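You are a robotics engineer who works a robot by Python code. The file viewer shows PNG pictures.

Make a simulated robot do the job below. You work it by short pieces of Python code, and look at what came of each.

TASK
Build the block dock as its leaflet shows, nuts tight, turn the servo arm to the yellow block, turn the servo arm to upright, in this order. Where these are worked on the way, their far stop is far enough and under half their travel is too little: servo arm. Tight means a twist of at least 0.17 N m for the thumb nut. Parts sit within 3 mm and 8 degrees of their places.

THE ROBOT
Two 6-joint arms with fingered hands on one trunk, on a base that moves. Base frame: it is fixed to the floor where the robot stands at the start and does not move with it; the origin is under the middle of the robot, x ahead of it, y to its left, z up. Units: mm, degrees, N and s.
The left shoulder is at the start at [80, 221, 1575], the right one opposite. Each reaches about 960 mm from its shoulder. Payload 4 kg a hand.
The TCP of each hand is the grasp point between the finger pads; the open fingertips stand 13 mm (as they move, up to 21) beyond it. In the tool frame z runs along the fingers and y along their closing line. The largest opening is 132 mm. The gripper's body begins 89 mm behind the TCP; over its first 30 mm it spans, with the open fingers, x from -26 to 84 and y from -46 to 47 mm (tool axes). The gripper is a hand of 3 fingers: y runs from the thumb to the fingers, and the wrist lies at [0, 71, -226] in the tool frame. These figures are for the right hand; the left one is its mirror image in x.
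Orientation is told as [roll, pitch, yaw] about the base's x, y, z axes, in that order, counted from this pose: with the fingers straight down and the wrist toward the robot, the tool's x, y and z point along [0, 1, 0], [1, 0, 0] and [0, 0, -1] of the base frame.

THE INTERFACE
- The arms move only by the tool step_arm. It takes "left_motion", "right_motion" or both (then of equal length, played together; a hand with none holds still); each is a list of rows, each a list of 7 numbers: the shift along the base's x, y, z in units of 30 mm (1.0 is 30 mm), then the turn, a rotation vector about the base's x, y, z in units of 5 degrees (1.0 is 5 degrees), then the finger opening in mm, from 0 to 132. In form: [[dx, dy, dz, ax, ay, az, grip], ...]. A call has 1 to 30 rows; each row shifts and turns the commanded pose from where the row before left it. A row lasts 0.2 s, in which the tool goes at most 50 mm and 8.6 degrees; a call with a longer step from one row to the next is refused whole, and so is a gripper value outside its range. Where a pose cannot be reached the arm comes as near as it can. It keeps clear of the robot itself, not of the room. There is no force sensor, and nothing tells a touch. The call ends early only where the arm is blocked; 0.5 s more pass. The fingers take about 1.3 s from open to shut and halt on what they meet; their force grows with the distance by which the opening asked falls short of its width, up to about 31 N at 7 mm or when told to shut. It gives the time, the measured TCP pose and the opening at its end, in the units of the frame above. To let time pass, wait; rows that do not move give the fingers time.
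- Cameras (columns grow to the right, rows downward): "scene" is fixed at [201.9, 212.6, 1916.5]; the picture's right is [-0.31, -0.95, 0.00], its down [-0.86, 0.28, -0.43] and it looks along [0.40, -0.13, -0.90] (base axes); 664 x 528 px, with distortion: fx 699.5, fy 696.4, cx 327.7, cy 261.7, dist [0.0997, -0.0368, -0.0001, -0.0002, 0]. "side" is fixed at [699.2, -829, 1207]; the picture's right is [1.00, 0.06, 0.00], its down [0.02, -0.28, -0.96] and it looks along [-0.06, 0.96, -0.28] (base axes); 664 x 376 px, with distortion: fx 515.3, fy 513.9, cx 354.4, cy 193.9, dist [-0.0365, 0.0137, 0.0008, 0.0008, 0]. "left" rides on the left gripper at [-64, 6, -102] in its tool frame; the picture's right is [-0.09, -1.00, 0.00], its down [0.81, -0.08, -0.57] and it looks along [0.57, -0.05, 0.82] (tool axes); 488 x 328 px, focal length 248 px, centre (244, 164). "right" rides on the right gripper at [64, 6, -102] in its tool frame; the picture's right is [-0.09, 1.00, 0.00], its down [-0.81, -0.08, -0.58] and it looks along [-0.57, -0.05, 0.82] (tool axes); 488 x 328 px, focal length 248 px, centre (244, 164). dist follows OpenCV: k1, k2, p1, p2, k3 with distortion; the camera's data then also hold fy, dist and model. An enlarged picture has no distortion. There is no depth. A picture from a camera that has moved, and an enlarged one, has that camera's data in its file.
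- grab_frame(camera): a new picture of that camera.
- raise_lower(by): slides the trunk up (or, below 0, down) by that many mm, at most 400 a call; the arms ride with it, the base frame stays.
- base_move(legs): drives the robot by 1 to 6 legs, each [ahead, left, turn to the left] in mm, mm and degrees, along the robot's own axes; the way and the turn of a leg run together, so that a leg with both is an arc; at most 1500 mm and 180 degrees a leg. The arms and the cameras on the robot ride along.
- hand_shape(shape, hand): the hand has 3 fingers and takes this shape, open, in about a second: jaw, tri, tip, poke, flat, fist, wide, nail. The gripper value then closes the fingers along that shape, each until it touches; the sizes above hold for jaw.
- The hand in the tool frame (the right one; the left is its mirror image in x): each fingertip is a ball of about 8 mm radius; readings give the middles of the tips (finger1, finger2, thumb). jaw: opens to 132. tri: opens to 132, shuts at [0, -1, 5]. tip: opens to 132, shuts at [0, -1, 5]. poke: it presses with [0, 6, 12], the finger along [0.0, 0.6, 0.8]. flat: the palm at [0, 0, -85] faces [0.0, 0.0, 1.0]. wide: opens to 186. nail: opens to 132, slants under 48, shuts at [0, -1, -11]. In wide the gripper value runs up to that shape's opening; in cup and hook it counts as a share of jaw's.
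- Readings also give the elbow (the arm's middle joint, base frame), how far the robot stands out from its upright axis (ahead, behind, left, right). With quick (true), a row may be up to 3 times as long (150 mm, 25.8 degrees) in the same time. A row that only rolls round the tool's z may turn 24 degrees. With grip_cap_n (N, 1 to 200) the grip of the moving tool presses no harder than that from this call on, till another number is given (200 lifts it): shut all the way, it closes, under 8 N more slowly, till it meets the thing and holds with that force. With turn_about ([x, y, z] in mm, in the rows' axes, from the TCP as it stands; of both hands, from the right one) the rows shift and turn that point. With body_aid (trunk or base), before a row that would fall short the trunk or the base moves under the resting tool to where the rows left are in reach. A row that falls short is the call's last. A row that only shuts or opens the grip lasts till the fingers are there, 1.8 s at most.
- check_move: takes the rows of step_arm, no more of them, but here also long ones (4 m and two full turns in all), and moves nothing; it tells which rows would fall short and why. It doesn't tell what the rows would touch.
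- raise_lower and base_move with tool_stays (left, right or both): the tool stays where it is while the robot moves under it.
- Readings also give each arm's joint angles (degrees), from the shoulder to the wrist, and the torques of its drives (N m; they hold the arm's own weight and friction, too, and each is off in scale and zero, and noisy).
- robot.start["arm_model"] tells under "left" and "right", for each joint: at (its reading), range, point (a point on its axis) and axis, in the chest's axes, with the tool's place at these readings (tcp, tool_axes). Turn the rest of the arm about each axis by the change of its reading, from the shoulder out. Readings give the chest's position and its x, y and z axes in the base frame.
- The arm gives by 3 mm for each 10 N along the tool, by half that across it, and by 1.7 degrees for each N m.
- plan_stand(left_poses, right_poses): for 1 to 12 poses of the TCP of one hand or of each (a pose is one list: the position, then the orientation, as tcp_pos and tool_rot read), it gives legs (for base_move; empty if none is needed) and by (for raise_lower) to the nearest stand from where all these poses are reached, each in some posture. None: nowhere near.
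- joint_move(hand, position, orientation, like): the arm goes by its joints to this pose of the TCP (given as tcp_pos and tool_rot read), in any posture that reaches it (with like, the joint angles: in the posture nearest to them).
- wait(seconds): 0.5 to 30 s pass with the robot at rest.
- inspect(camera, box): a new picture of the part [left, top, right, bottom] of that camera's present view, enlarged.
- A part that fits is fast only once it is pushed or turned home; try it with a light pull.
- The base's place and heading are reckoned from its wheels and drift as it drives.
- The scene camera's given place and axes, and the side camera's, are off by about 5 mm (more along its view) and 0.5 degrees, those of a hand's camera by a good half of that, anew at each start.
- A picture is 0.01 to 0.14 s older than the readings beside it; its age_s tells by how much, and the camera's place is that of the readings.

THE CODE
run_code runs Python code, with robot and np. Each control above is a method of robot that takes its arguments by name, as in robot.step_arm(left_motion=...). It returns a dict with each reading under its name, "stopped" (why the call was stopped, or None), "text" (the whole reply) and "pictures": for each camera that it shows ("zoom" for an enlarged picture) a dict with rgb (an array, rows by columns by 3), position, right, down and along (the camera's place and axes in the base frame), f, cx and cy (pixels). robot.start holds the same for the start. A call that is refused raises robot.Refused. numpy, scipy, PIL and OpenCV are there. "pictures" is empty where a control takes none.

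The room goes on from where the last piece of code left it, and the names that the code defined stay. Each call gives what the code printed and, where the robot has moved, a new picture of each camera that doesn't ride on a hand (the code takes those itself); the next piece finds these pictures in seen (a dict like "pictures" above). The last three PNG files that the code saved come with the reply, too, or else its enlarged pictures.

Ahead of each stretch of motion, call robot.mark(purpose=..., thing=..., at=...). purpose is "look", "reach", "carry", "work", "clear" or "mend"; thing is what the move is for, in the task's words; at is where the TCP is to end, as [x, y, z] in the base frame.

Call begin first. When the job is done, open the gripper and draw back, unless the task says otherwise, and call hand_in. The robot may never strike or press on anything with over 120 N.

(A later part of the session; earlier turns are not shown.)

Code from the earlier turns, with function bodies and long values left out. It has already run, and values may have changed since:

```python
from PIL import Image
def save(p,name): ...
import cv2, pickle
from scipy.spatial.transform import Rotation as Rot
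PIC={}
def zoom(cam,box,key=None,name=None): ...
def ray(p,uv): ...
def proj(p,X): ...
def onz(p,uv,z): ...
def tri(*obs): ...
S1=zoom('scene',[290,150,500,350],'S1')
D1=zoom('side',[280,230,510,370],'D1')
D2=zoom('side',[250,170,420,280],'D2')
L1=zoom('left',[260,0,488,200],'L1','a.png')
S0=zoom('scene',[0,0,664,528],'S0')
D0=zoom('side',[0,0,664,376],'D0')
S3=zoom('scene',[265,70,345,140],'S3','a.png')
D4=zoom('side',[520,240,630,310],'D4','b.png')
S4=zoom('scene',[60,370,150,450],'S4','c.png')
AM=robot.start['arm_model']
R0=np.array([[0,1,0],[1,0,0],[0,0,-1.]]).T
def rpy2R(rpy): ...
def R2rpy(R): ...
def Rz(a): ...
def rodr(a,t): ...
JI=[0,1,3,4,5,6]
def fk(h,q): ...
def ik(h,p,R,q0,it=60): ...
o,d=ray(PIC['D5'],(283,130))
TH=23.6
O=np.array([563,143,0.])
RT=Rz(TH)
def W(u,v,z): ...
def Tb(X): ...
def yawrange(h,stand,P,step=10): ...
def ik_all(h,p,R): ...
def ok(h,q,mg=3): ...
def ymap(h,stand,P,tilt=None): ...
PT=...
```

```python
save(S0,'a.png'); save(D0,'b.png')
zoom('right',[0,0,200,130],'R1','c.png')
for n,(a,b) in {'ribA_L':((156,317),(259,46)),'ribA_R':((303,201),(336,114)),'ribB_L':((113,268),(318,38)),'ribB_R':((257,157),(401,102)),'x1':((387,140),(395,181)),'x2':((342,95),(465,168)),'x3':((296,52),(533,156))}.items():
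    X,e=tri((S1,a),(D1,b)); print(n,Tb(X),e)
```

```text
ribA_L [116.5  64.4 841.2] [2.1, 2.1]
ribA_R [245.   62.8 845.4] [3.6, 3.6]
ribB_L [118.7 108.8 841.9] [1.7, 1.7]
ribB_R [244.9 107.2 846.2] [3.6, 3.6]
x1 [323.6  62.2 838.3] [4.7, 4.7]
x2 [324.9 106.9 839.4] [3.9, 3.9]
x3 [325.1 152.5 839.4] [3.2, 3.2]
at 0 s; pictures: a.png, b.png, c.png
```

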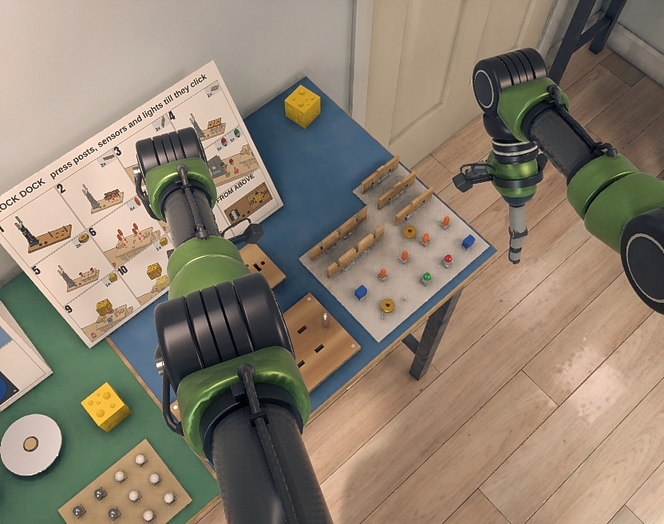

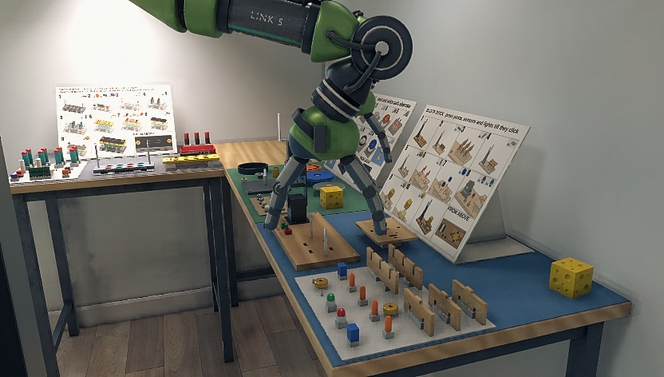

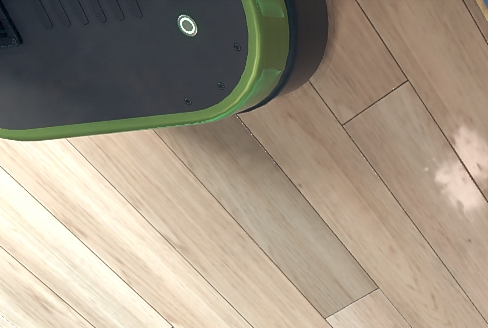

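```python
for n,(a,b) in {'leafBR':((283,207),(455,264)),'leafTR':((213,60),(530,125)),'tabNR':((497,251),(334,369)),'tabFR':((305,76),(633,303))}.items():
    X,e=tri((S0,a),(D0,b)); print(n,Tb(X),e)
print('leafBL',Tb(onz(S0,(90,348),797)),'leg',Tb(onz(S0,(415,378),0)),'edge',Tb(onz(S0,(222,500),794)), 'frame leg',Tb(onz(S0,(597,52),0)))
for uv in [(236,113),(300,85),(327,30),(0,140)]: print('base',onz(PIC['R1'],uv,250),onz(PIC['R1'],uv,100))
print('other table leg',Tb(onz(D0,(225,362),0)),Tb(onz(D0,(70,335),0)),Tb(onz(D0,(232,312),0)))
for uv in [(398,177),(480,245),(617,229),(525,160)]: print('deck',Tb(onz(D2,uv,823)))
PT={'studL':W(-55,0,855),'studR':W(55,0,855),'ribA':W(181,63,832),'ribB':W(181,108,832),'xrib1':W(325,62,828),'xrib3':W(325,152,828),'dock':W(0,0,835),'sensB':W(343,-51,820),'light':W(-130,-45,830),'deck':W(-10,150,820),'blkR':W(319,363,820),'blkL':W(-296,123,820)}
for stand in [(-40,-420,0,1576),(-40,-420,0,1530),(-40,-420,0,1480),(-80,-420,0,1530),(0,-420,0,1300)]:
    print(stand)
    for n,P in PT.items(): print('  %-6s'%n,ymap('right',stand,P),' | ',ymap('left',stand,P))
```

```text
leafBR [153.9 230.4 794.9] [4.6, 4.6]
leafTR [ 156.4  377.3 1061.2] [3.2, 3.2]
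tabNR [382.9 -92.1 788.4] [3.5, 3.5]
tabFR [386.4 435.9 789.6] [4.1, 4.1]
leafBL [-263.1  232.6  797. ] leg [329.3 -66.1   0. ] edge [-247.6 -103.9  794. ] frame leg [1634.8  343.    -0. ]
base [ 165.9 -229.1  250. ] [  82.2 -247.   100. ]
base [ 258.3 -205.8  250. ] [ 191.2 -219.5  100. ]
base [ 311.6 -152.4  250. ] [ 254.1 -156.6  100. ]
base [-152.7 -231.7  250. ] [-293.5 -250.   100. ]
other table leg [-871.2 -151.1    0. ] [-1305.1  -763.4     0. ] [-1264.4   -75.6     0. ]
deck [-75.7 110.  823. ]
deck [ 53.9 114.  823. ]
deck [ 58.4 201.8 823. ]
deck [-78.5 202.3 823. ]
(-40, -420, 0, 1576)
  studL  BnnnnnnBB BBBBBBBBB BBn.nBBBB BBBBBBBBB   |  nBBBBBBBB BBBBBn.nB BBBBBBBBB BBBnnnnnn 
  studR  nn.nnnBBB BBBBBBBBB Bn.nBBBBB BBBBBBBBn   |  BBBBBBBBB BBBBn.nBB BBBBBBBBB B........ 
  ribA   nnnnBBBBB BBBBBBBBn .nBBBBBBB BBBBBBnnn   |  ......... ......... ......... ......... 
  ribB   ......BBB BBBBBBBBn .nBBBBBBB BBBB.....   |  ......... ......... ......... ......... 
  xrib1  .nBBBBBBB BBBBBBn.n BBBBBBBBB BBBBn....   |  ......... ......... ......... ......... 
  xrib3  ......... .BBBBBB.n BBBBBB... .........   |  ......... ......... ......... ......... 
  dock   nnnnnnnBB BBBBBBBBB BBn.nBBBB BBBBBBBBB   |  BBBBBBBBB BBBBn.nBB BBBBBBBBB BBnnn.nnn 
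  sensB  nBBBBBBBB BBBBBn.nB BBBBBBBBB BBBnnnnnn   |  ......... ......... ......... ......... 
  light  BBn....nn BBBBBBBBB BBBBn.BBB BBBBBBBBB   |  nnBBBBBBB BBBBBBn.B BBBBBBBBB BBBBnnnnn 
  deck   ......... .......BB BB.nBBB.. .........   |  ......... .....BnB. ......... ......... 
  blkR   ......... ......... ......... .........   |  ......... ......... ......... ......... 
  blkL   ......... ......... ......... .........   |  ......... BBBBBBBBB .nBBBBBBB BB....... 
(-40, -420, 0, 1530)
  studL  ........B BBBBBBBBB BBn..nBBB BBBBBBBBB   |  ..BBBBBBB BBBBBn.nB BBBBBBBBB BB....... 
  studR  .......BB BBBBBBBBB Bn.nBBBBB BBBBBBB..   |  BBBBBBBBB BBBnn.nBB BBBBBBBBB BBnnnnnnn 
  ribA   ...nBBBBB BBBBBBBBn .nBBBBBBB BBBBBBn..   |  ......... .BBB.nBB. ......... ......... 
  ribB   nnnnBBBBB BBBBBBBBn .nBBBBBBB BBBBBBnnn   |  ......... ......... ......... ......... 
  xrib1  nnBBBBBBB BBBBBBn.n BBBBBBBBB BBBBnnnnn   |  ......... ......... ......... ......... 
  xrib3  ......BBB BBBBBBn.n BBBBBBBBB .........   |  ......... ......... ......... ......... 
  dock   .......BB BBBBBBBBB BBn.nBBBB BBBBBBBBB   |  BBBBBBBBB BBBBn.nnB BBBBBBBBB BBnnnnnnn 
  sensB  .BBBBBBBB BBBBBn.nB BBBBBBBBB BBB......   |  ......... ......... ......... ......... 
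  light  BBnnnnnnB BBBBBBBBB BBBn..nBB BBBBBBBBB   |  ..BBBBBBB BBBBBBn.n BBBBBBBBB BBB...... 
  deck   ......... ...BBBBBB Bn.nBBBBB BB.......   |  ......... BBBBBn.nB BBBBB.... ......... 
  blkR   ......... ......... ......... .........   |  ......... ......... ......... ......... 
  blkL   ......... ......... ......... .........   |  ....BBBBB BBBBBBBBn ..nBBBBBB BBBBBBn.. 
(-40, -420, 0, 1480)
  studL  ......... .BBBBBBBB BBn..nBBB BBBBBBB..   |  ....BBBBB BBBBnn.nn BBBBBBBBB ......... 
  studR  ......... BBBBBBBBB nn.nnBBBB BBBBB....   |  ..BBBBBBB BBBnn.nBB BBBBBBBBB ......... 
  ribA   ......BBB BBBBBBBBn .nBBBBBBB BBBB.....   |  .......BB BBBn.nnBB BBB...... ......... 
  ribB   .....BBBB BBBBBBBnn .nnBBBBBB BBBBB....   |  ......... .BBBn.nBB ......... ......... 
  xrib1  ...BBBBBB BBBBBBn.n nBBBBBBBB BBB......   |  ......... ......... ......... ......... 
  xrib3  ..BBBBBBB BBBBBBn.. nBBBBBBBB BBBBn....   |  ......... ......... ......... ......... 
  dock   ......... BBBBBBBBB Bnn.nBBBB BBBBBB...   |  ..BBBBBBB BBBBn..nB BBBBBBBBB B........ 
  sensB  ...BBBBBB BBBBBn.nB BBBBBBBBB B........   |  ......... ......... ......... ......... 
  light  ......... .BBBBBBBB BBBn..nBB BBBBBBBBB   |  ....BBBBB BBBBBnn.n BBBBBBBBB B........ 
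  deck   ........B BBBBBBBBB Bn.nBBBBB BBBBBB...   |  ......BBB BBBBBn.nn BBBBBBBB. ......... 
  blkR   ......... ......... ......... .........   |  ......... ......... ......... ......... 
  blkL   ......... ......... ......... .........   |  ....BBBBB BBBBBBBBn ..nBBBBBB BBBBBBB.. 
(-80, -420, 0, 1530)
  studL  ........B BBBBBBBBB BBn.nBBBB BBBBBBBB.   |  .BBBBBBBB BBBBn..nB BBBBBBBBB BB....... 
  studR  .......BB BBBBBBBBB n..nBBBBB BBBBBB...   |  BBBBBBBBB BBBn..nBB BBBBBBBBB Bnn....nB 
  ribA   ..nBBBBBB BBBBBBBn. .nBBBBBBB BBBBBBn..   |  ......... ......... ......... ......... 
  ribB   nnnBBBBBB BBBBBBBn. .nBBBBBBB BBBBBBnnn   |  ......... ......... ......... ......... 
  xrib1  nBBBBBBBB BBBBBn..n BBBBBBBBB BBBBnnnnn   |  ......... ......... ......... ......... 
  xrib3  .......BB BBBBBBn.n BBBBBBBB. .........   |  ......... ......... ......... ......... 
  dock   ......BBB BBBBBBBBB Bn.nBBBBB BBBBBBBB.   |  BBBBBBBBB BBBBn.nBB BBBBBBBBB BBnnnnnnn 
  sensB  BBBBBBBBB BBBBBn.nB BBBBBBBBB BBB......   |  ......... ......... ......... ......... 
  light  Bn.....nB BBBBBBBBB BBBn.nBBB BBBBBBBBB   |  .BBBBBBBB BBBBBn.nB BBBBBBBBB BBB...... 
  deck   ......... .BBBBBBBB Bn.nBBBBB BBB......   |  ......... .BBBBn.nB BBB...... ......... 
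  blkR   ......... ......... ......... .........   |  ......... ......... ......... ......... 
  blkL   ......... ......... ......... .........   |  ...nBBBBB BBBBBBBBn .nBBBBBBB BBBBBBn.. 
(0, -420, 0, 1300)
  studL  ......... .....BBBB BBn..nnBB BBB......   |  ........B BBBBnn..n BBBBB.... ......... 
  studR  ......... .....BBBB Bn..nnBBB BB.......   |  .......BB BBBnn..nB BBBBB.... ......... 
  ribA   ......... ..BBBBBBn ..nnBBBBB .........   |  ....BBBBB BBnn..nnB BBBBBB... ......... 
  ribB   ......... .BBBBBBnn ..nnBBBBB B........   |  ...BBBBBB BBBn..nnB BBBBBBBB. ......... 
  xrib1  ......... BBBBBBn.. nnBBBBB.. .........   |  .....BBBB BBn..nnBB BBBB..... ......... 
  xrib3  ........B BBBBBBn.. nnBBBBBBB .........   |  ......... ..Bn.nnB. ......... ......... 
  dock   ......... .....BBBB Bnn..nBBB BBB......   |  .......BB BBBBn..nn BBBBB.... ......... 
  sensB  ........B BBBBBn..n nBBBBB... .........   |  BBBBBBBBB Bn..nnBBB BBBBBB... ......... 
  light  ......... ......BBB BBBn..nnB BBBBB....   |  ......... BBBBBnn.. nBBBBBB.. ......... 
  deck   ......... ..BBBBBBB nn..nnBBB BBBB.....   |  ......BBB BBBBBn..n nBBBBBBB. ......... 
  blkR   ......... ....BBBn. nnBBB.... .........   |  ......... ......... ......... ......... 
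  blkL   ......... ........B BBBn..nnB BBB......   |  ......... .BBBBBBBn ..nnBBBBB B........
at 0 s; pictures: none, as the robot has not moved
```

```python
def RT_(yaw,tilt=0,lean=0):
    # yaw relative to the table; tilt about tool y (closing line), lean about tool x
    return rpy2R([0,0,TH+yaw])@Rot.from_euler('y',tilt,degrees=True).as_matrix()@Rot.from_euler('x',lean,degrees=True).as_matrix()
def qs(h,stand,P,R):
    su,sv,sh,sz=stand; Rc=Rz(TH+sh); c=W(su,sv,sz); so=ik_all(h,Rc.T@(P-c),Rc.T@R)
    return so[1].round() if so else None
TL=[('left','ribA',W(181,63,832),180,0),('left','ribB',W(181,108,832),180,0),('left','dock',W(0,-22,835),180,0),('left','deck',W(-10,156,820),180,0),('left','blkL',W(-296,123,820),180,0),
('right','x1',W(325,62,828),180,0),('right','x3',W(325,152,828),180,0),('right','x3hi',W(325,152,900),180,0),('right','xdock',W(45,0,840),270,0),('right','xdockhi',W(45,0,910),270,0),('right','sensB',W(343,-51,820),270,0),('right','sensBhi',W(343,-51,880),270,0),('right','sensA',W(138,4,820),270,0),('right','sdock',W(0,-30,900),270,0)]
for stand in [(0,-425,0,1450),(-30,-425,0,1450),(-30,-450,0,1430),(-30,-425,0,1490)]:
    print(stand)
    for h,n,P,y,t in TL: print('  ',h,n,qs(h,stand,P,RT_(y,t)))
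```

```text
(0, -425, 0, 1450)
   left ribA [ -49.   24.    0.   60.  -34.  -61. -120.]
   left ribB [ -46.   31.    0.   50.  -34.  -56. -121.]
   left dock [ -40.   -7.    0.  101.  -27.  -64. -134.]
   left deck [ -26.   17.    0.   70.  -21.  -52. -146.]
   left blkL [ 11.   4.   0.  86.   9. -51. 166.]
   right x1 [ 17.  -4.   0.  97.  13. -55. 159.]
   right x3 [ 14.  10.   0.  81.  11. -52. 163.]
   right x3hi [ 14.  10.   0.  93.  10. -64. 165.]
   right xdock [-17.  -3.   0.  97.  38. -83. 106.]
   right xdockhi [-17.  -2.   0. 108.  38. -92. 113.]
   right sensB [  33.   -4.    0.   95.   35. -112.   65.]
   right sensBhi [  33.   -4.    0.  105.   38. -120.   71.]
   right sensA [ -2.  -4.   0.  96.  40. -90.  93.]
   right sdock [-25.  -4.   0. 109.  36. -86. 119.]
(-30, -425, 0, 1450)
   left ribA [ -51.   29.    0.   52.  -35.  -60. -116.]
   left ribB [ -48.   37.    0.   39.  -36.  -53. -116.]
   left dock [ -44.   -4.    0.   97.  -29.  -66. -131.]
   left deck [ -29.   19.    0.   66.  -23.  -52. -142.]
   left blkL [  6.   4.   0.  87.   5. -51. 172.]
   right x1 [ 21.  -2.   0.  95.  16. -56. 154.]
   right x3 [ 17.  11.   0.  79.  14. -52. 158.]
   right x3hi [ 17.  11.   0.  91.  12. -64. 161.]
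   right xdock [-12.  -4.   0.  98.  39. -86. 102.]
   right xdockhi [-12.  -3.   0. 109.  39. -95. 110.]
   right sensB [  37.   -1.    0.   93.   34. -114.   61.]
   right sensBhi [  37.   -1.    0.  103.   37. -122.   68.]
   right sensA [  3.  -4.   0.  96.  40. -93.  89.]
   right sdock [-21.  -6.   0. 110.  37. -89. 115.]
(-30, -450, 0, 1430)
   left ribA [ -50.   32.    0.   51.  -34.  -60. -119.]
   left ribB [ -46.   40.    0.   37.  -35.  -53. -118.]
   left dock [ -41.   -1.    0.   98.  -27.  -68. -135.]
   left deck [ -28.   23.    0.   64.  -22.  -53. -145.]
   left blkL [  6.   7.   0.  86.   5. -54. 172.]
   right x1 [ 20.   1.   0.  94.  15. -58. 156.]
   right x3 [ 16.  15.   0.  77.  13. -54. 160.]
   right x3hi [ 16.  15.   0.  89.  11. -66. 163.]
   right xdock [-11.   0.   0.  98.  39. -89. 104.]
   right xdockhi [-11.   1.   0. 108.  40. -98. 111.]
   right sensB [  34.    2.    0.   93.   36. -115.   65.]
   right sensBhi [  34.    2.    0.  102.   39. -123.   72.]
   right sensA [  3.  -0.   0.  95.  40. -95.  91.]
   right sdock [-19.  -1.   0. 109.  37. -92. 116.]
(-30, -425, 0, 1490)
   left ribA [ -51.   33.    0.   39.  -39.  -52. -109.]
   left ribB None
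   left dock [ -44.   -3.    0.   90.  -31.  -60. -127.]
   left deck [ -29.   21.    0.   56.  -26.  -45. -138.]
   left blkL [  6.   5.   0.  79.   6. -44. 171.]
   right x1 [ 21.  -2.   0.  87.  18. -50. 151.]
   right x3 [ 17.  12.   0.  71.  15. -45. 156.]
   right x3hi [ 17.  11.   0.  85.  13. -58. 160.]
   right xdock [-12.  -3.   0.  91.  40. -81.  98.]
   right xdockhi [-12.  -4.   0. 103.  39. -90. 106.]
   right sensB [  37.   -0.    0.   85.   33. -108.   57.]
   right sensBhi [  37.   -1.    0.   96.   35. -116.   63.]
   right sensA [  3.  -3.   0.  88.  40. -88.  85.]
   right sdock [-21.  -6.   0. 104.  37. -84. 111.]
at 0 s; pictures: none, as the robot has not moved
```

```python
LAST=dict(robot.start)
def upd(r):
    global LAST
    LAST={k:v for k,v in r.items() if k!='pictures'}; return r
def meas(h): return np.array(LAST[h+'_tcp_pos'],float),rpy2R(LAST[h+'_tool_rot'])
CMD={h:meas(h) for h in('left','right')}
ST={h:np.r_[CMD[h][0],360-TH,0,0,132.] for h in CMD}   # x,y,z,yaw(table),tilt,lean,grip
def S(P,yaw,grip,tilt=0,lean=0): return np.r_[P,yaw,tilt,lean,grip].astype(float)
def dense(s0,wps,blend):
    P=[np.array(s0,float)]+[np.array(w,float) for w in wps]; out=[P[0]]
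    L=lambda a,b:max(np.linalg.norm((a-b)[:3]),np.linalg.norm((a-b)[3:6])*3,1e-6)
    for i in range(1,len(P)):
        if i<len(P)-1:
            b=blend[i-1] if hasattr(blend,'__len__') else blend
            a=P[i]+(P[i-1]-P[i])*min(0.5,b/L(P[i],P[i-1])); c=P[i]+(P[i+1]-P[i])*min(0.5,b/L(P[i],P[i+1]))
            st=out[-1]; out+=[st+(a-st)*t for t in np.linspace(0,1,60)[1:]]
            out+=[(1-t)**2*a+2*t*(1-t)*P[i]+t*t*c for t in np.linspace(0,1,60)[1:]]
        else:
            st=out[-1]; out+=[st+(P[i]-st)*t for t in np.linspace(0,1,60)[1:]]
    return np.array(out)
def plan(h,wps,v=40,w=8,blend=40,n=None,ramp=2.0):
    D=dense(ST[h],wps,blend); d=np.diff(D,axis=0)
    c=np.maximum.reduce([np.linalg.norm(d[:,:3],axis=1)/v,np.linalg.norm(d[:,3:6],axis=1)/w,np.abs(d[:,6])/40])+1e-9
    c=np.r_[0,np.cumsum(c)]; T=c[-1]
    N=n or max(1,int(np.ceil(T+ramp*min(1,T/2))))
    k=np.arange(N)+0.5; vel=np.minimum(1,np.minimum(k,N-k)/max(ramp,1e-6)); t=np.cumsum(vel)/vel.sum()*T
    return np.stack([np.interp(t,c,D[:,j]) for j in range(7)],1)
def rows_of(h,states):
    p,R=CMD[h]; rows=[]
    for s in states:
        R2=RT_(*s[3:6]); rows.append([*((s[:3]-p)/30),*(Rot.from_matrix(R2@R.T).as_rotvec(degrees=True)/5),float(np.clip(s[6],0,186))]); p,R=s[:3],R2
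    return [[float(x) for x in r] for r in rows]
def chestT(): 
    return np.array(LAST['chest position'],float),np.array(LAST['chest axes'],float).T
def qpath(h,states):
    c,Rc=chestT(); Q=[]
    for s in states:
        so=ik_all(h,Rc.T@(s[:3]-c),Rc.T@RT_(*s[3:6])); Q.append(so[1] if so else np.full(7,np.nan))
    return np.array(Q)
def chk(h,states):
    Q=qpath(h,states); print(h,len(states),'rows; qmin',np.min(Q,0).round(),'qmax',np.max(Q,0).round(),'maxstep',np.abs(np.diff(Q,axis=0)).max().round() if len(Q)>1 else 0)
def show(h):
    p,R=meas(h); e=Rot.from_matrix(R@CMD[h][1].T).as_rotvec(degrees=True)
    print(h,'t',LAST['clock'],'tcp(table)',Tb(p),'err',RT.T@(p-CMD[h][0]),'rot err',e.round(2),'gap',LAST[h+'_finger_gap'],'q',LAST[h+'_joint angles'],'chest z',LAST['chest position'][2])
def run(left=None,right=None,**kw):
    pl={h:s for h,s in(('left',left),('right',right)) if s is not None}; N=max(len(s) for s in pl.values())
    pl={h:np.vstack([s]+[s[-1:]]*(N-len(s))) for h,s in pl.items()}
    for i in range(0,N,30):
        r=upd(robot.step_arm(**{h+'_motion':rows_of(h,s[i:i+30]) for h,s in pl.items()},**kw))
        for h,s in pl.items(): ST[h]=s[i:i+30][-1].copy(); CMD[h]=(ST[h][:3].copy(),RT_(*ST[h][3:6]))
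        if r['stopped']: print('STOPPED',r['stopped']); print(r['text']); break
    for h in pl: show(h)
    return r
pl=plan('left',[S([590,150,1040],270-TH,132),S([330,0,1110],190-TH,60)],blend=120)
pr=plan('right',[S([590,-270,1030],270-TH,132),S([380,-390,1100],200-TH,60)],blend=120,n=len(pl))
chk('left',pl);chk('right',pr)
print(robot.check_move(left_motion=rows_of('left',pl),right_motion=rows_of('right',pr))['text'])
```

```text
left 24 rows; qmin [nan nan nan nan nan nan nan] qmax [nan nan nan nan nan nan nan] maxstep nan
right 24 rows; qmin [  -2.   -8.    0.   28.    3. -119.    4.] qmax [ 39.  46.   0. 126.  41. -94. 130.] maxstep 7.0
left hand would fall short: row 3, 4, 5, 6, 7, 8, 9, 10, 11, 12, 13, 14, 15, 16, 17, 18, 19, 20, 21, 22, 23, 24 (row 3: joint 5 at its end (1 is at the shoulder); short by 6.0 mm and 4.0 degrees; another posture of the arm reaches the last pose; with body_aid the robot looks for a place from which the rows are in reach)
right hand would fall short: row 2, 3, 4, 5, 6, 7, 8, 9, 10, 11, 12, 13, 14, 15, 16, 17, 18, 19, 20, 21, 22, 23, 24 (row 2: joint 5 at its end (1 is at the shoulder); short by 6.0 mm and 5.0 degrees; another posture of the arm reaches the last pose; with body_aid the robot looks for a place from which the rows are in reach)
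left fingertips at the last pose, as now bent (base frame): [[252.0, 0.0, 1108.0], [256.0, -24.0, 1108.0], [401.0, 13.0, 1109.0]]
right fingertips at the last pose, as now bent (base frame): [[313.0, -427.0, 1097.0], [304.0, -405.0, 1097.0], [449.0, -365.0, 1098.0]]
at 0 s; pictures: scene, side
```

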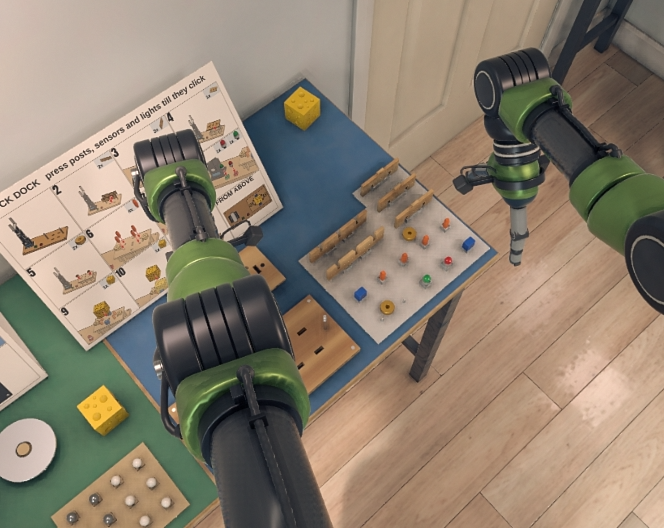

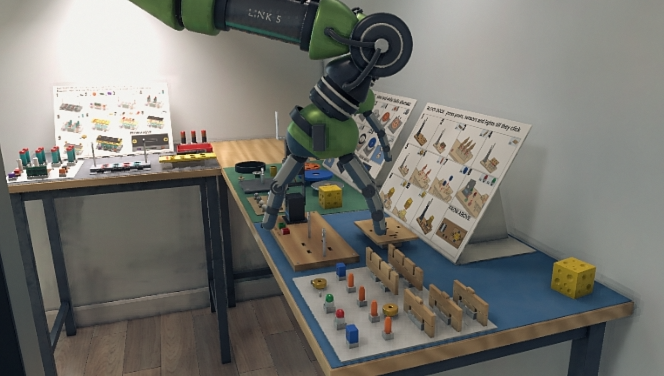

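```python
import itertools
def score(h,st):
    Q=qpath(h,st)
    if np.isnan(Q).any(): return 999
    return max(np.abs(Q[2:,5]).max()-115,np.abs(Q[:,6]).max()-172,Q[:,3].max()-147,(12-Q[:,3]).max())
for h,base,end in (('left',[560,170,1000],S([340,0,1090],190-TH,60)),('right',[560,-260,990],S([390,-390,1080],200-TH,60))):
    res=[]
    for dx,dz,yw,tl,ln in itertools.product([-30,10,50],[-10,20],[270,290],[-10,0,10],[0,-10,-20]):
        st=plan(h,[S(np.array(base)+[dx,0,dz],yw-TH,132,tl,ln),end],blend=120)
        res.append((round(score(h,st),1),dx,dz,yw,tl,ln))
    res.sort(); print(h,res[:6],[r for r in res if r[4]==0][:6])
```

```text
left [(np.float64(3.2), -30, -10, 290, 10, -20), (np.float64(3.4), -30, -10, 290, 0, -20), (np.float64(3.6), -30, -10, 290, -10, -20), (np.float64(4.9), -30, 20, 290, 10, -20), (np.float64(5.2), -30, 20, 290, 0, -20), (np.float64(5.6), -30, 20, 290, -10, -20)] [(np.float64(3.4), -30, -10, 290, 0, -20), (np.float64(5.2), -30, 20, 290, 0, -20), (999, -30, -10, 270, 0, -20), (999, -30, -10, 270, 0, -10), (999, -30, -10, 270, 0, 0), (999, -30, -10, 290, 0, -10)]
right [(np.float64(-1.6), 50, -10, 270, -10, 0), (np.float64(-1.5), 50, -10, 290, -10, 0), (np.float64(-1.2), 50, -10, 270, 0, 0), (np.float64(-0.9), 50, -10, 290, 0, 0), (np.float64(-0.7), 50, -10, 270, 10, 0), (np.float64(-0.3), 50, -10, 270, -10, -10)] [(np.float64(-1.2), 50, -10, 270, 0, 0), (np.float64(-0.9), 50, -10, 290, 0, 0), (np.float64(-0.1), 50, -10, 270, 0, -10), (np.float64(0.3), 50, -10, 290, 0, -10), (np.float64(0.5), 50, -10, 270, 0, -20), (np.float64(0.7), 50, -10, 290, 0, -20)]
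at 0 s; pictures: none, as the robot has not moved
```

```python
def qpath(h,states):
    c,Rc=chestT(); Q=[]; off=meas(h)[0]-(c+Rc@fk(h,LAST[h+'_joint angles'])[0])
    for s in states:
        so=ik_all(h,Rc.T@(s[:3]-c-off),Rc.T@RT_(*s[3:6])); Q.append(so[1] if so else np.full(7,np.nan))
    return np.array(Q)
res=[]
for dx,dy,dz,yw,ln in itertools.product([0,30,60],[0,40],[-20,10],[260,280],[0,-10,-20]):
    st=plan('left',[S(np.array([560,170,1000])+[dx,dy,dz],yw-TH,132,0,ln),S([340,0,1090],190-TH,60)],blend=120)
    res.append((round(float(score('left',st)),1),dx,dy,dz,yw,ln))
res.sort(); print(res[:14])
```

```text
[(-3.2, 60, 40, -20, 260, 0), (-3.1, 60, 0, -20, 260, 0), (-2.9, 60, 40, -20, 280, 0), (-2.8, 60, 0, -20, 280, 0), (-1.7, 60, 40, -20, 260, -10), (-1.6, 60, 0, -20, 260, -10), (-1.3, 60, 40, -20, 280, -10), (-1.1, 60, 0, -20, 280, -10), (-1.0, 60, 40, -20, 260, -20), (-0.9, 60, 0, -20, 260, -20), (-0.8, 60, 40, 10, 260, 0), (-0.7, 30, 40, -20, 260, 0), (-0.6, 60, 0, 10, 260, 0), (-0.6, 60, 40, -20, 280, -20)]
at 0 s; pictures: none, as the robot has not moved
```

```python
pl=plan('left',[S([615,170,985],265-TH,120),S([350,0,1080],190-TH,50)],blend=120)
pr=plan('right',[S([615,-250,980],265-TH,120),S([400,-390,1070],200-TH,50)],blend=120,n=len(pl))
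chk('left',pl);chk('right',pr)
c=robot.check_move(left_motion=rows_of('left',pl),right_motion=rows_of('right',pr)); print(c['text'])
if 'fall short' not in c['text']:
    robot.mark(purpose='reach',thing='long rib (hands turned and drawn in before driving to the table)',at=[350,0,1080])
    r=run(left=pl,right=pr); print(r['text'])
```

```text
left 24 rows; qmin [ -50.   -9.    0.   17.  -40. -113. -128.] qmax [  2.  51.   0. 124.  -3. -92.  -4.] maxstep 7.0
right 24 rows; qmin [  -2.   -8.    0.   32.    3. -116.    4.] qmax [ 38.  44.   0. 121.  40. -89. 129.] maxstep 7.0
every row is in reach
left fingertips at the last pose, as now bent (base frame): [[272.0, -1.0, 1078.0], [276.0, -24.0, 1078.0], [420.0, 13.0, 1079.0]]
right fingertips at the last pose, as now bent (base frame): [[332.0, -427.0, 1067.0], [324.0, -404.0, 1067.0], [468.0, -365.0, 1068.0]]
left t 6.5 tcp(table) [  45.2 -255.5 1084.1] err [-3.   0.6  4.1] rot err [-0.2  0.1  0. ] gap 50.2 q [-49.7, -9.0, 0.0, 124.2, -33.6, -91.9, -128.4] chest z 1574.9
right t 6.5 tcp(table) [ 423.  -364.6 1071.9] err [-1.9  0.2  1.9] rot err [ 0.3 -0.1 -0.1] gap 49.2 q [37.6, -7.8, 0.0, 121.1, 33.0, -89.1, 129.3] chest z 1574.9
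clock: 6.5
left_tcp_pos: [347.0, -0.7, 1084.1]
left_tool_rot: [0.2, -0.1, -170.0]
left_finger_gap: 50.2
left_shape: jaw
left_fingertips: [[-11.6, 33.2, 5.2], [11.9, 32.9, 4.6], [-0.2, -33.7, 3.6]]
left_joint angles: [-49.7, -9.0, 0.0, 124.2, -33.6, -91.9, -128.4]
left_joint torques: [-3.31, 5.27, -1.15, 4.02, -0.53, 0.35, -0.35]
left_elbow: [65.2, 238.0, 1197.3]
right_tcp_pos: [398.2, -390.6, 1071.9]
right_tool_rot: [-0.2, 0.2, -160.1]
right_finger_gap: 49.2
right_shape: jaw
right_fingertips: [[12.3, 33.3, 5.0], [-11.8, 32.4, 4.9], [0.5, -34.0, 3.9]]
right_joint angles: [37.6, -7.8, 0.0, 121.1, 33.0, -89.1, 129.3]
right_joint torques: [0.36, 9.74, -0.48, 9.74, 0.38, 0.59, 0.07]
right_elbow: [68.4, -213.6, 1199.3]
left joints allow a turn about the tool's z of: [40.0, -30.0]
right joints allow a turn about the tool's z of: [40.0, -40.0]
trunk travel left (down, up): [-828.0, 12.0]
robot x, y, heading: [-1.9, 2.2, -0.1]
stands out: [468.0, 290.0, 321.0, 480.0]
chest position: [0.4, -1.7, 1574.9]
chest axes: [[1.0, 0.0, -0.0011], [0.0, 1.0, 0.0006], [0.0011, -0.0006, 1.0]]
at 6 s; pictures: scene, side
```

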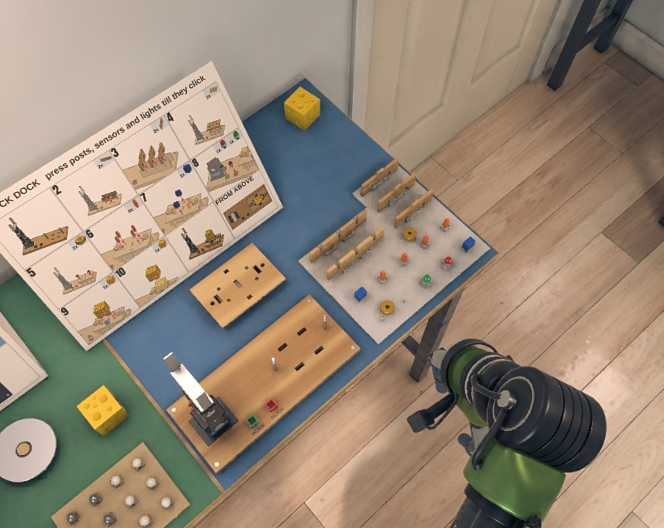

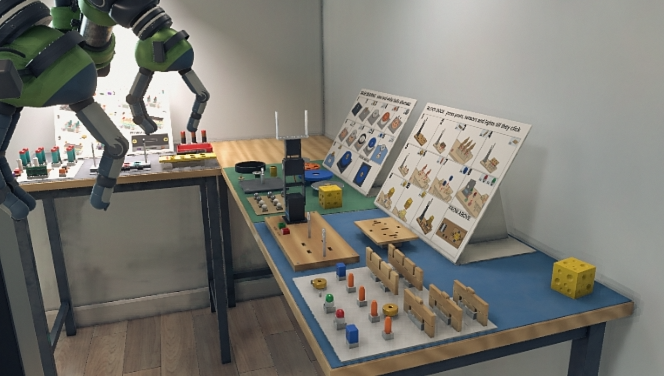

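```python
zoom('scene',[110,115,220,203],None,'a.png')
zoom('scene',[135,170,245,258],None,'b.png')
zoom('scene',[70,255,180,343],None,'c.png')
```

```text
at 6 s; pictures: a.png, b.png, c.png
```

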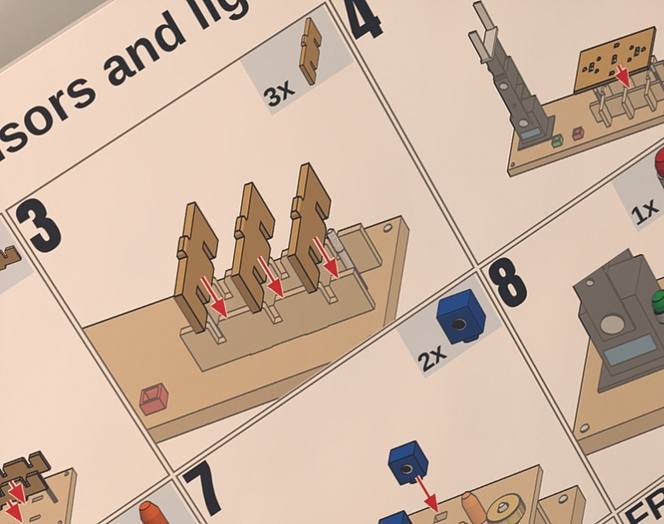

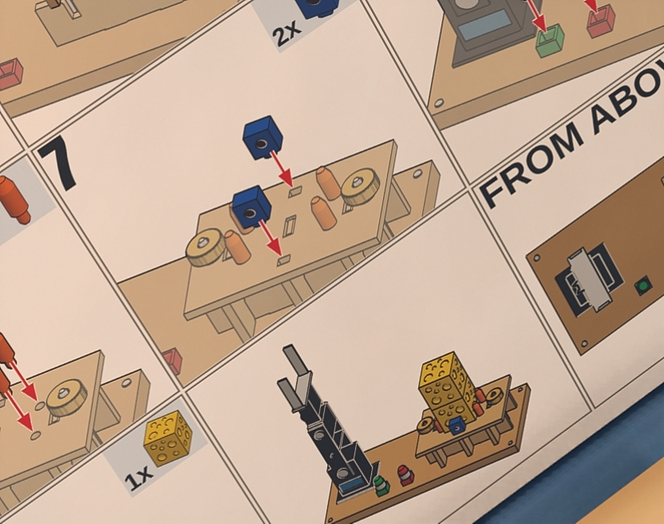

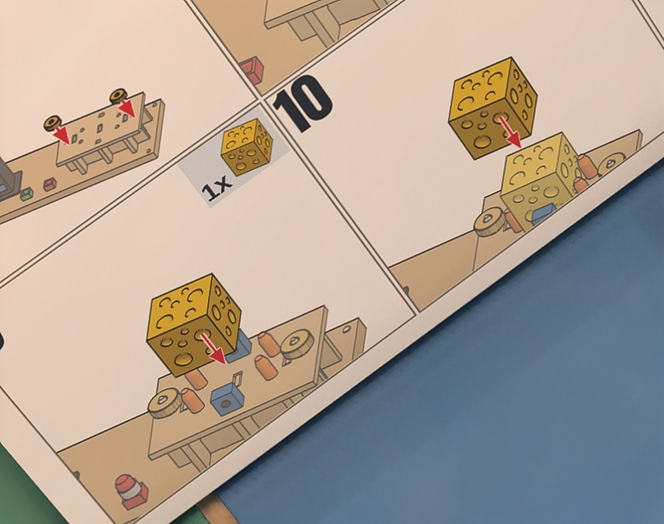

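```python
zoom('scene',[255,290,365,378],'Sb','a.png')
zoom('scene',[183,240,293,328],'Sd','b.png')
zoom('scene',[150,345,300,475],'Ss','c.png')
```

```text
at 6 s; pictures: a.png, b.png, c.png
```

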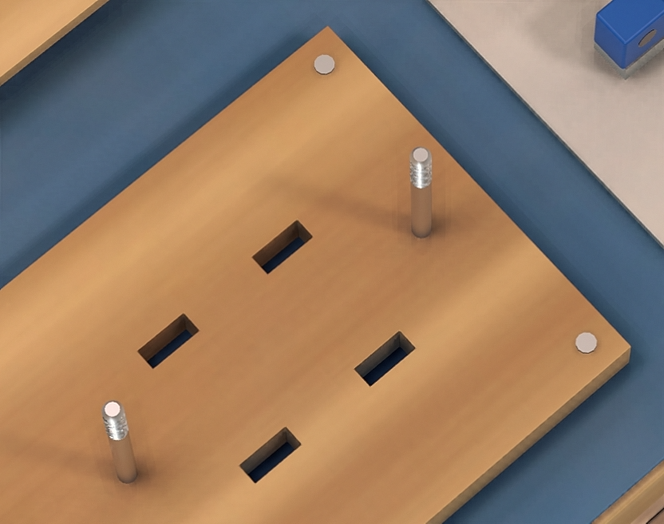

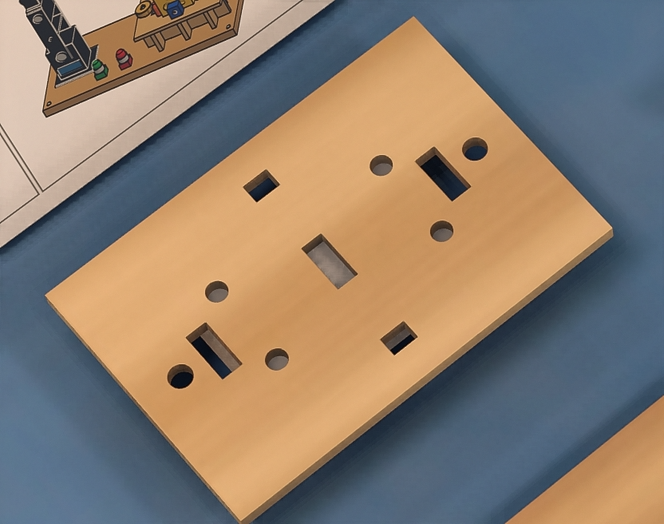

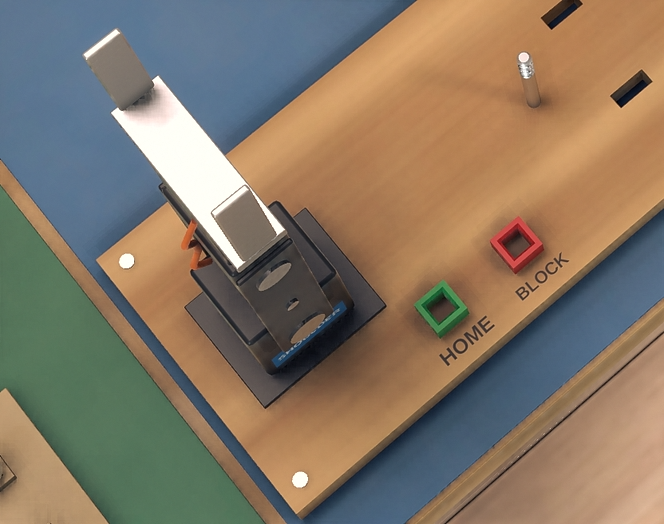

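```python
zoom('side',[260,210,370,272],'Db','a.png')
zoom('side',[335,200,445,262],'Dd','b.png')
zoom('side',[220,100,380,240],'Ds','c.png')
```

```text
at 6 s; pictures: a.png, b.png, c.png
```

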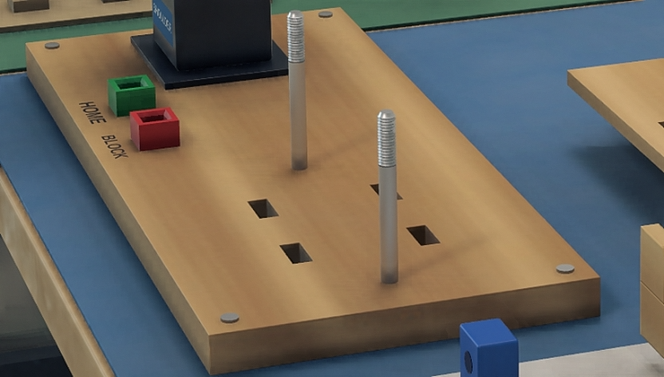

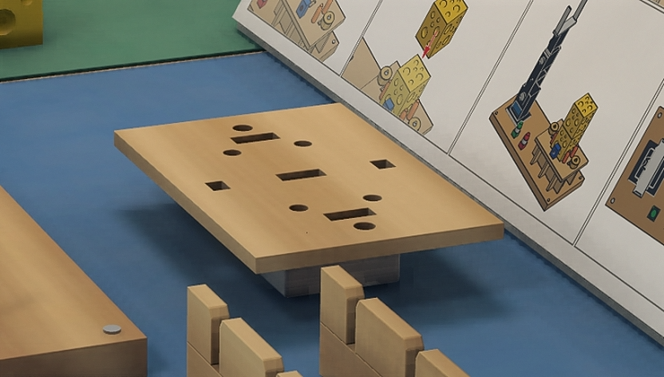

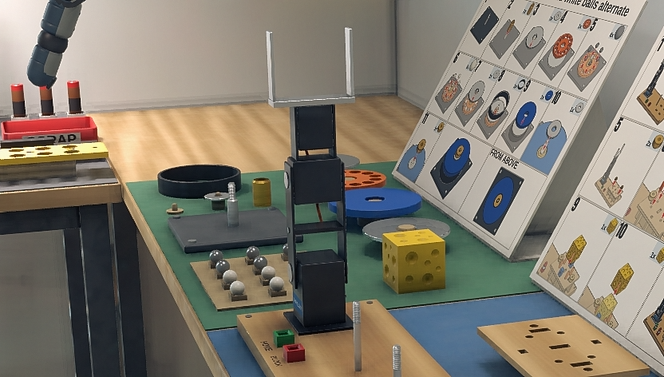

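```python
import time
SZ={'scene':(664,528),'side':(664,376),'left':(488,328),'right':(488,328)}
F0={'scene':699.5,'side':515.3,'left':248.2,'right':248.2}
def big(cam,box,mag=6,key=None):
    w,h=SZ[cam]; tw,th=w/mag,h/mag; x0,y0,x1,y1=box
    nx=max(1,int(np.ceil((x1-x0-tw)/(tw*0.9)-1e-6))+1); ny=max(1,int(np.ceil((y1-y0-th)/(th*0.9)-1e-6))+1)
    T=[]
    for a in np.linspace(x0,max(x0,x1-tw),nx):
        for b in np.linspace(y0,max(y0,y1-th),ny):
            a=min(max(a,0),w-tw);b=min(max(b,0),h-th)
            T.append(zoom(cam,[a,b,a+tw,b+th]))
    f=F0[cam]*mag
    lo=np.min([[-t['cx']/t['f'],-t['cy']/t['f']] for t in T],0); hi=np.max([[(t['rgb'].shape[1]-t['cx'])/t['f'],(t['rgb'].shape[0]-t['cy'])/t['f']] for t in T],0)
    cx,cy=-lo*f; Wd,Hd=np.ceil((hi-lo)*f).astype(int); acc=np.zeros((Hd,Wd,3),np.float32); ws=np.zeros((Hd,Wd),np.float32)
    for t in T:
        s=f/t['f']; M=np.array([[s,0,cx-s*t['cx']+0.5*(s-1)],[0,s,cy-s*t['cy']+0.5*(s-1)]]); hh,ww=t['rgb'].shape[:2]
        wt=np.minimum.outer(np.minimum(np.arange(hh)+.1,hh-.9-np.arange(hh)),np.minimum(np.arange(ww)+.1,ww-.9-np.arange(ww))).clip(0.01,30).astype(np.float32)
        k=cv2.warpAffine(wt,M,(Wd,Hd)); acc+=cv2.warpAffine(np.asarray(t['rgb']).astype(np.float32),M,(Wd,Hd),flags=cv2.INTER_CUBIC,borderMode=cv2.BORDER_REPLICATE)*k[...,None]; ws+=k
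    p=dict(T[0]); p.update(rgb=(acc/np.maximum(ws,1e-6)[...,None]).clip(0,255).astype(np.uint8),f=f,cx=cx,cy=cy)
    if key: PIC[key]=p
    return p
t0=time.time()
SB=big('scene',[70,75,505,480],6,'SB'); print(time.time()-t0,SB['rgb'].shape)
DB=big('side',[255,100,605,365],6,'DB'); print(time.time()-t0,DB['rgb'].shape)
pickle.dump(PIC,open('pics.pkl','wb'))
Image.fromarray(SB['rgb']).resize((1100,int(1100*SB['rgb'].shape[0]/SB['rgb'].shape[1]))).save('a.png')
Image.fromarray(DB['rgb']).resize((1100,int(1100*DB['rgb'].shape[0]/DB['rgb'].shape[1]))).save('b.png')
```

```text
86.03671979904175 (2422, 2601, 3)
129.57885909080505 (1611, 2122, 3)
at 6 s; pictures: a.png, b.png
```

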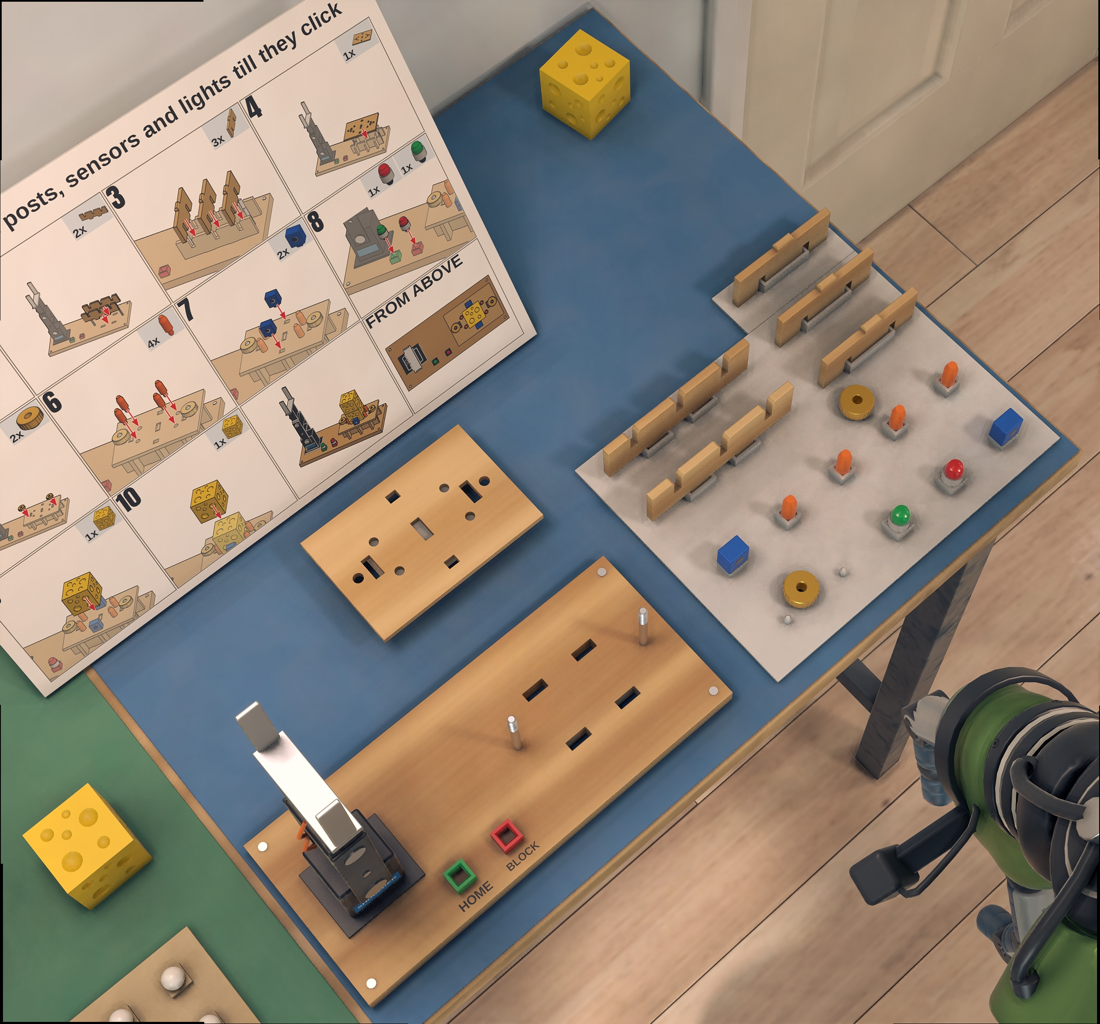

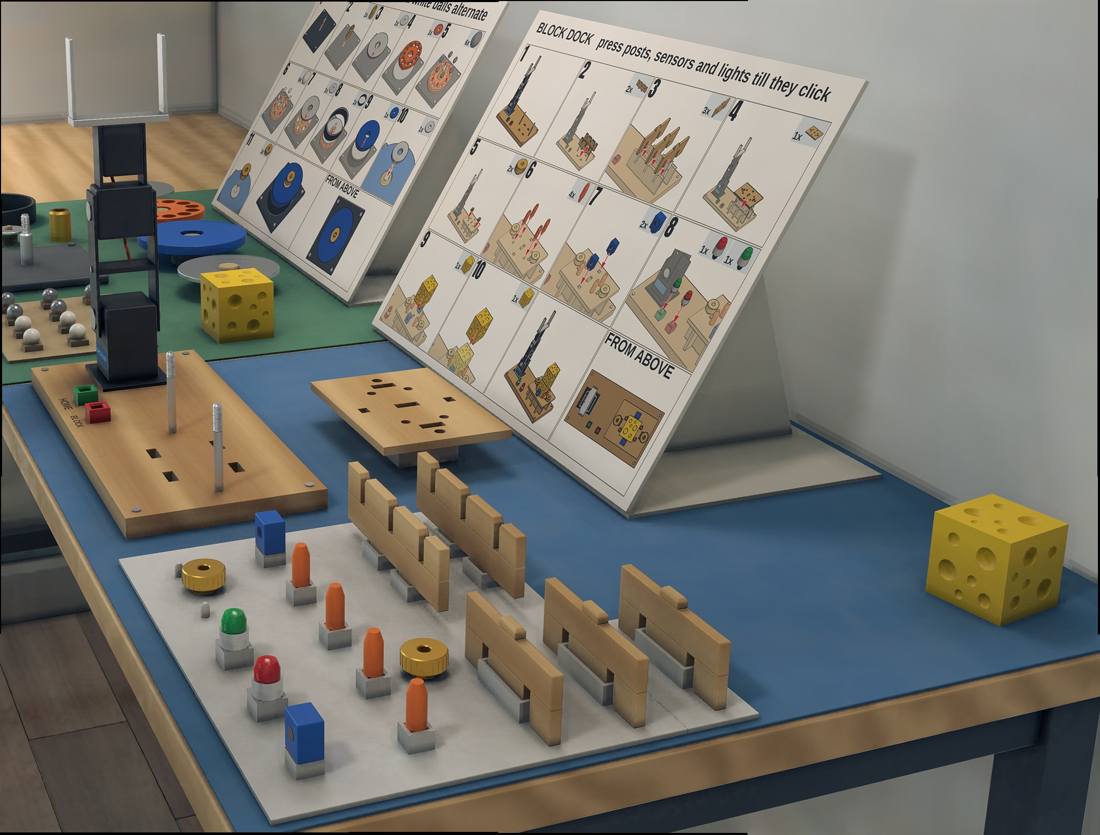

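```python
x,y,hd=LAST['robot x, y, heading']; goal=W(0,-425,0)[:2]; d=Rz(-hd)[:2,:2]@(goal-[x,y]); th=np.radians(TH-hd)
M=np.array([[np.sin(th),-(1-np.cos(th))],[1-np.cos(th),np.sin(th)]])/th; al=np.linalg.solve(M,d); print(al,np.degrees(th))
robot.mark(purpose='reach',thing='long rib (drive to the table)',at=[float(v) for v in W(0,-78,960)])
r=upd(robot.base_move(legs=[[float(al[0]),float(al[1]),float(np.degrees(th))]])); print(r['stopped'])
r=upd(robot.raise_lower(by=-120)); print(r['text'])
def sync(h):
    p,R=meas(h); e=Rot.from_matrix(rpy2R([0,0,TH]).T@R).as_euler('ZYX',degrees=True)
    yaw=-e[0]; yaw+=360*round((ST[h][3]-yaw)/360)
    ST[h]=np.r_[p,yaw,e[1],e[2],ST[h][6]]; CMD[h]=(p,R); print(h,'sync',Tb(p),ST[h][3:],np.abs(RT_(*ST[h][3:6])-R).max())
sync('left');sync('right')
```

```text
[167.  -64.9] 23.700000000000006
None
clock: 9.9
left_tcp_pos: [503.1, 106.0, 964.8]
left_tool_rot: [0.1, -0.2, -147.1]
left_finger_gap: 50.6
left_shape: jaw
left_fingertips: [[-11.6, 33.2, 5.2], [11.9, 32.9, 4.6], [-0.2, -33.7, 3.6]]
left_joint angles: [-49.6, -9.2, 0.0, 124.4, -33.5, -91.8, -128.5]
left_joint torques: [-3.35, 5.46, -1.14, 4.06, -0.56, 0.43, -0.34]
left_elbow: [150.6, 216.0, 1082.2]
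right_tcp_pos: [704.8, -233.5, 952.9]
right_tool_rot: [0.0, 0.1, -137.2]
right_finger_gap: 49.5
right_shape: jaw
right_fingertips: [[12.3, 33.3, 5.0], [-11.8, 32.4, 4.9], [0.5, -34.0, 3.9]]
right_joint angles: [37.6, -7.7, 0.0, 121.1, 33.0, -89.2, 129.3]
right_joint torques: [2.16, 10.55, -0.51, 8.91, 0.46, 0.44, -0.04]
right_elbow: [331.9, -196.9, 1077.7]
trunk travel left (down, up): [-708.0, 132.0]
robot x, y, heading: [186.1, -31.7, 22.5]
stands out: [469.0, 290.0, 321.0, 480.0]
chest position: [185.9, -29.7, 1455.9]
chest axes: [[0.9213, 0.389, -0.0015], [-0.389, 0.9213, 0.0008], [0.0017, -0.0001, 1.0]]
left sync [  9.9 -69.7 964.8] [189.3   0.1  -0.2  50. ] 1.1102230246251565e-16
right sync [401.8 -20.8 952.9] [199.2   0.    0.1  50. ] 5.551115123125783e-16
at 10 s; pictures: scene, side
```

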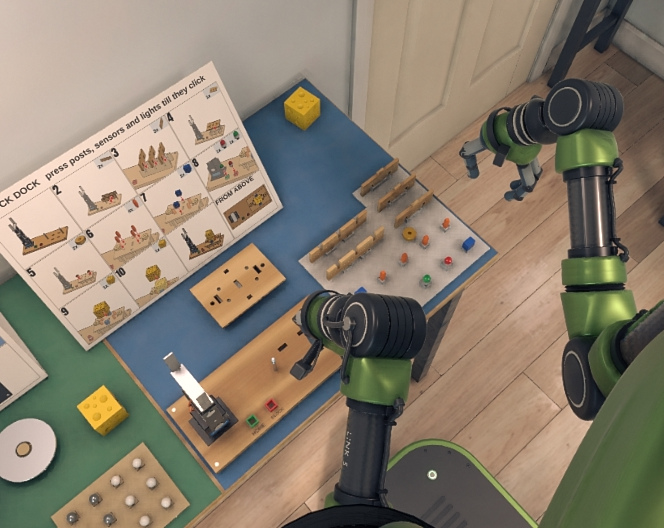

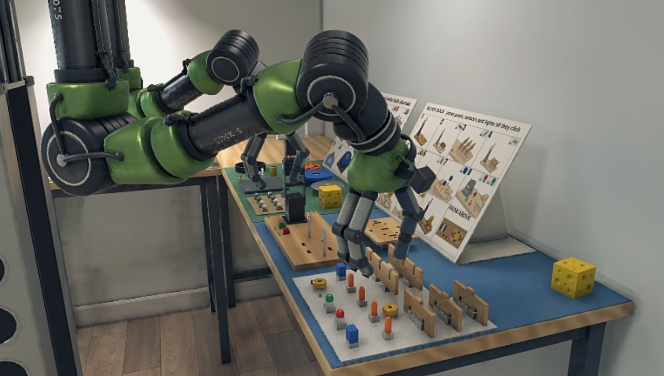

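```python
def frame(cam,key=None,name=None,sc=2):
    r=robot.grab_frame(camera=cam); p=dict(r['pictures'][cam]); p['cam']=cam
    if key: PIC[key]=p
    if name:
        im=Image.fromarray(np.asarray(p['rgb']).astype(np.uint8)); im.resize((im.width*sc,im.height*sc),Image.LANCZOS).save(name)
    return p
p=frame('left','l1f','a.png'); q=frame('right','r1f','b.png')
np.set_printoptions(precision=4)
for h,pp in (('left',p),('right',q)):
    P,R=meas(h); print(R.T@(pp['position']-P),R.T@pp['right'],R.T@pp['down'],R.T@pp['along'],pp['f'])
np.set_printoptions(precision=1)
```

```text
[ -63.3156    6.4403 -100.3888] [-0.093  -0.9957 -0.0011] [ 0.8146 -0.0755 -0.575 ] [ 0.5725 -0.0544  0.8181] 248.2
[  63.9347    6.2821 -101.9111] [-0.0932  0.9956  0.0004] [-0.8134 -0.0759 -0.5767] [-0.5741 -0.054   0.817 ] 248.2
at 10 s; pictures: a.png, b.png
```

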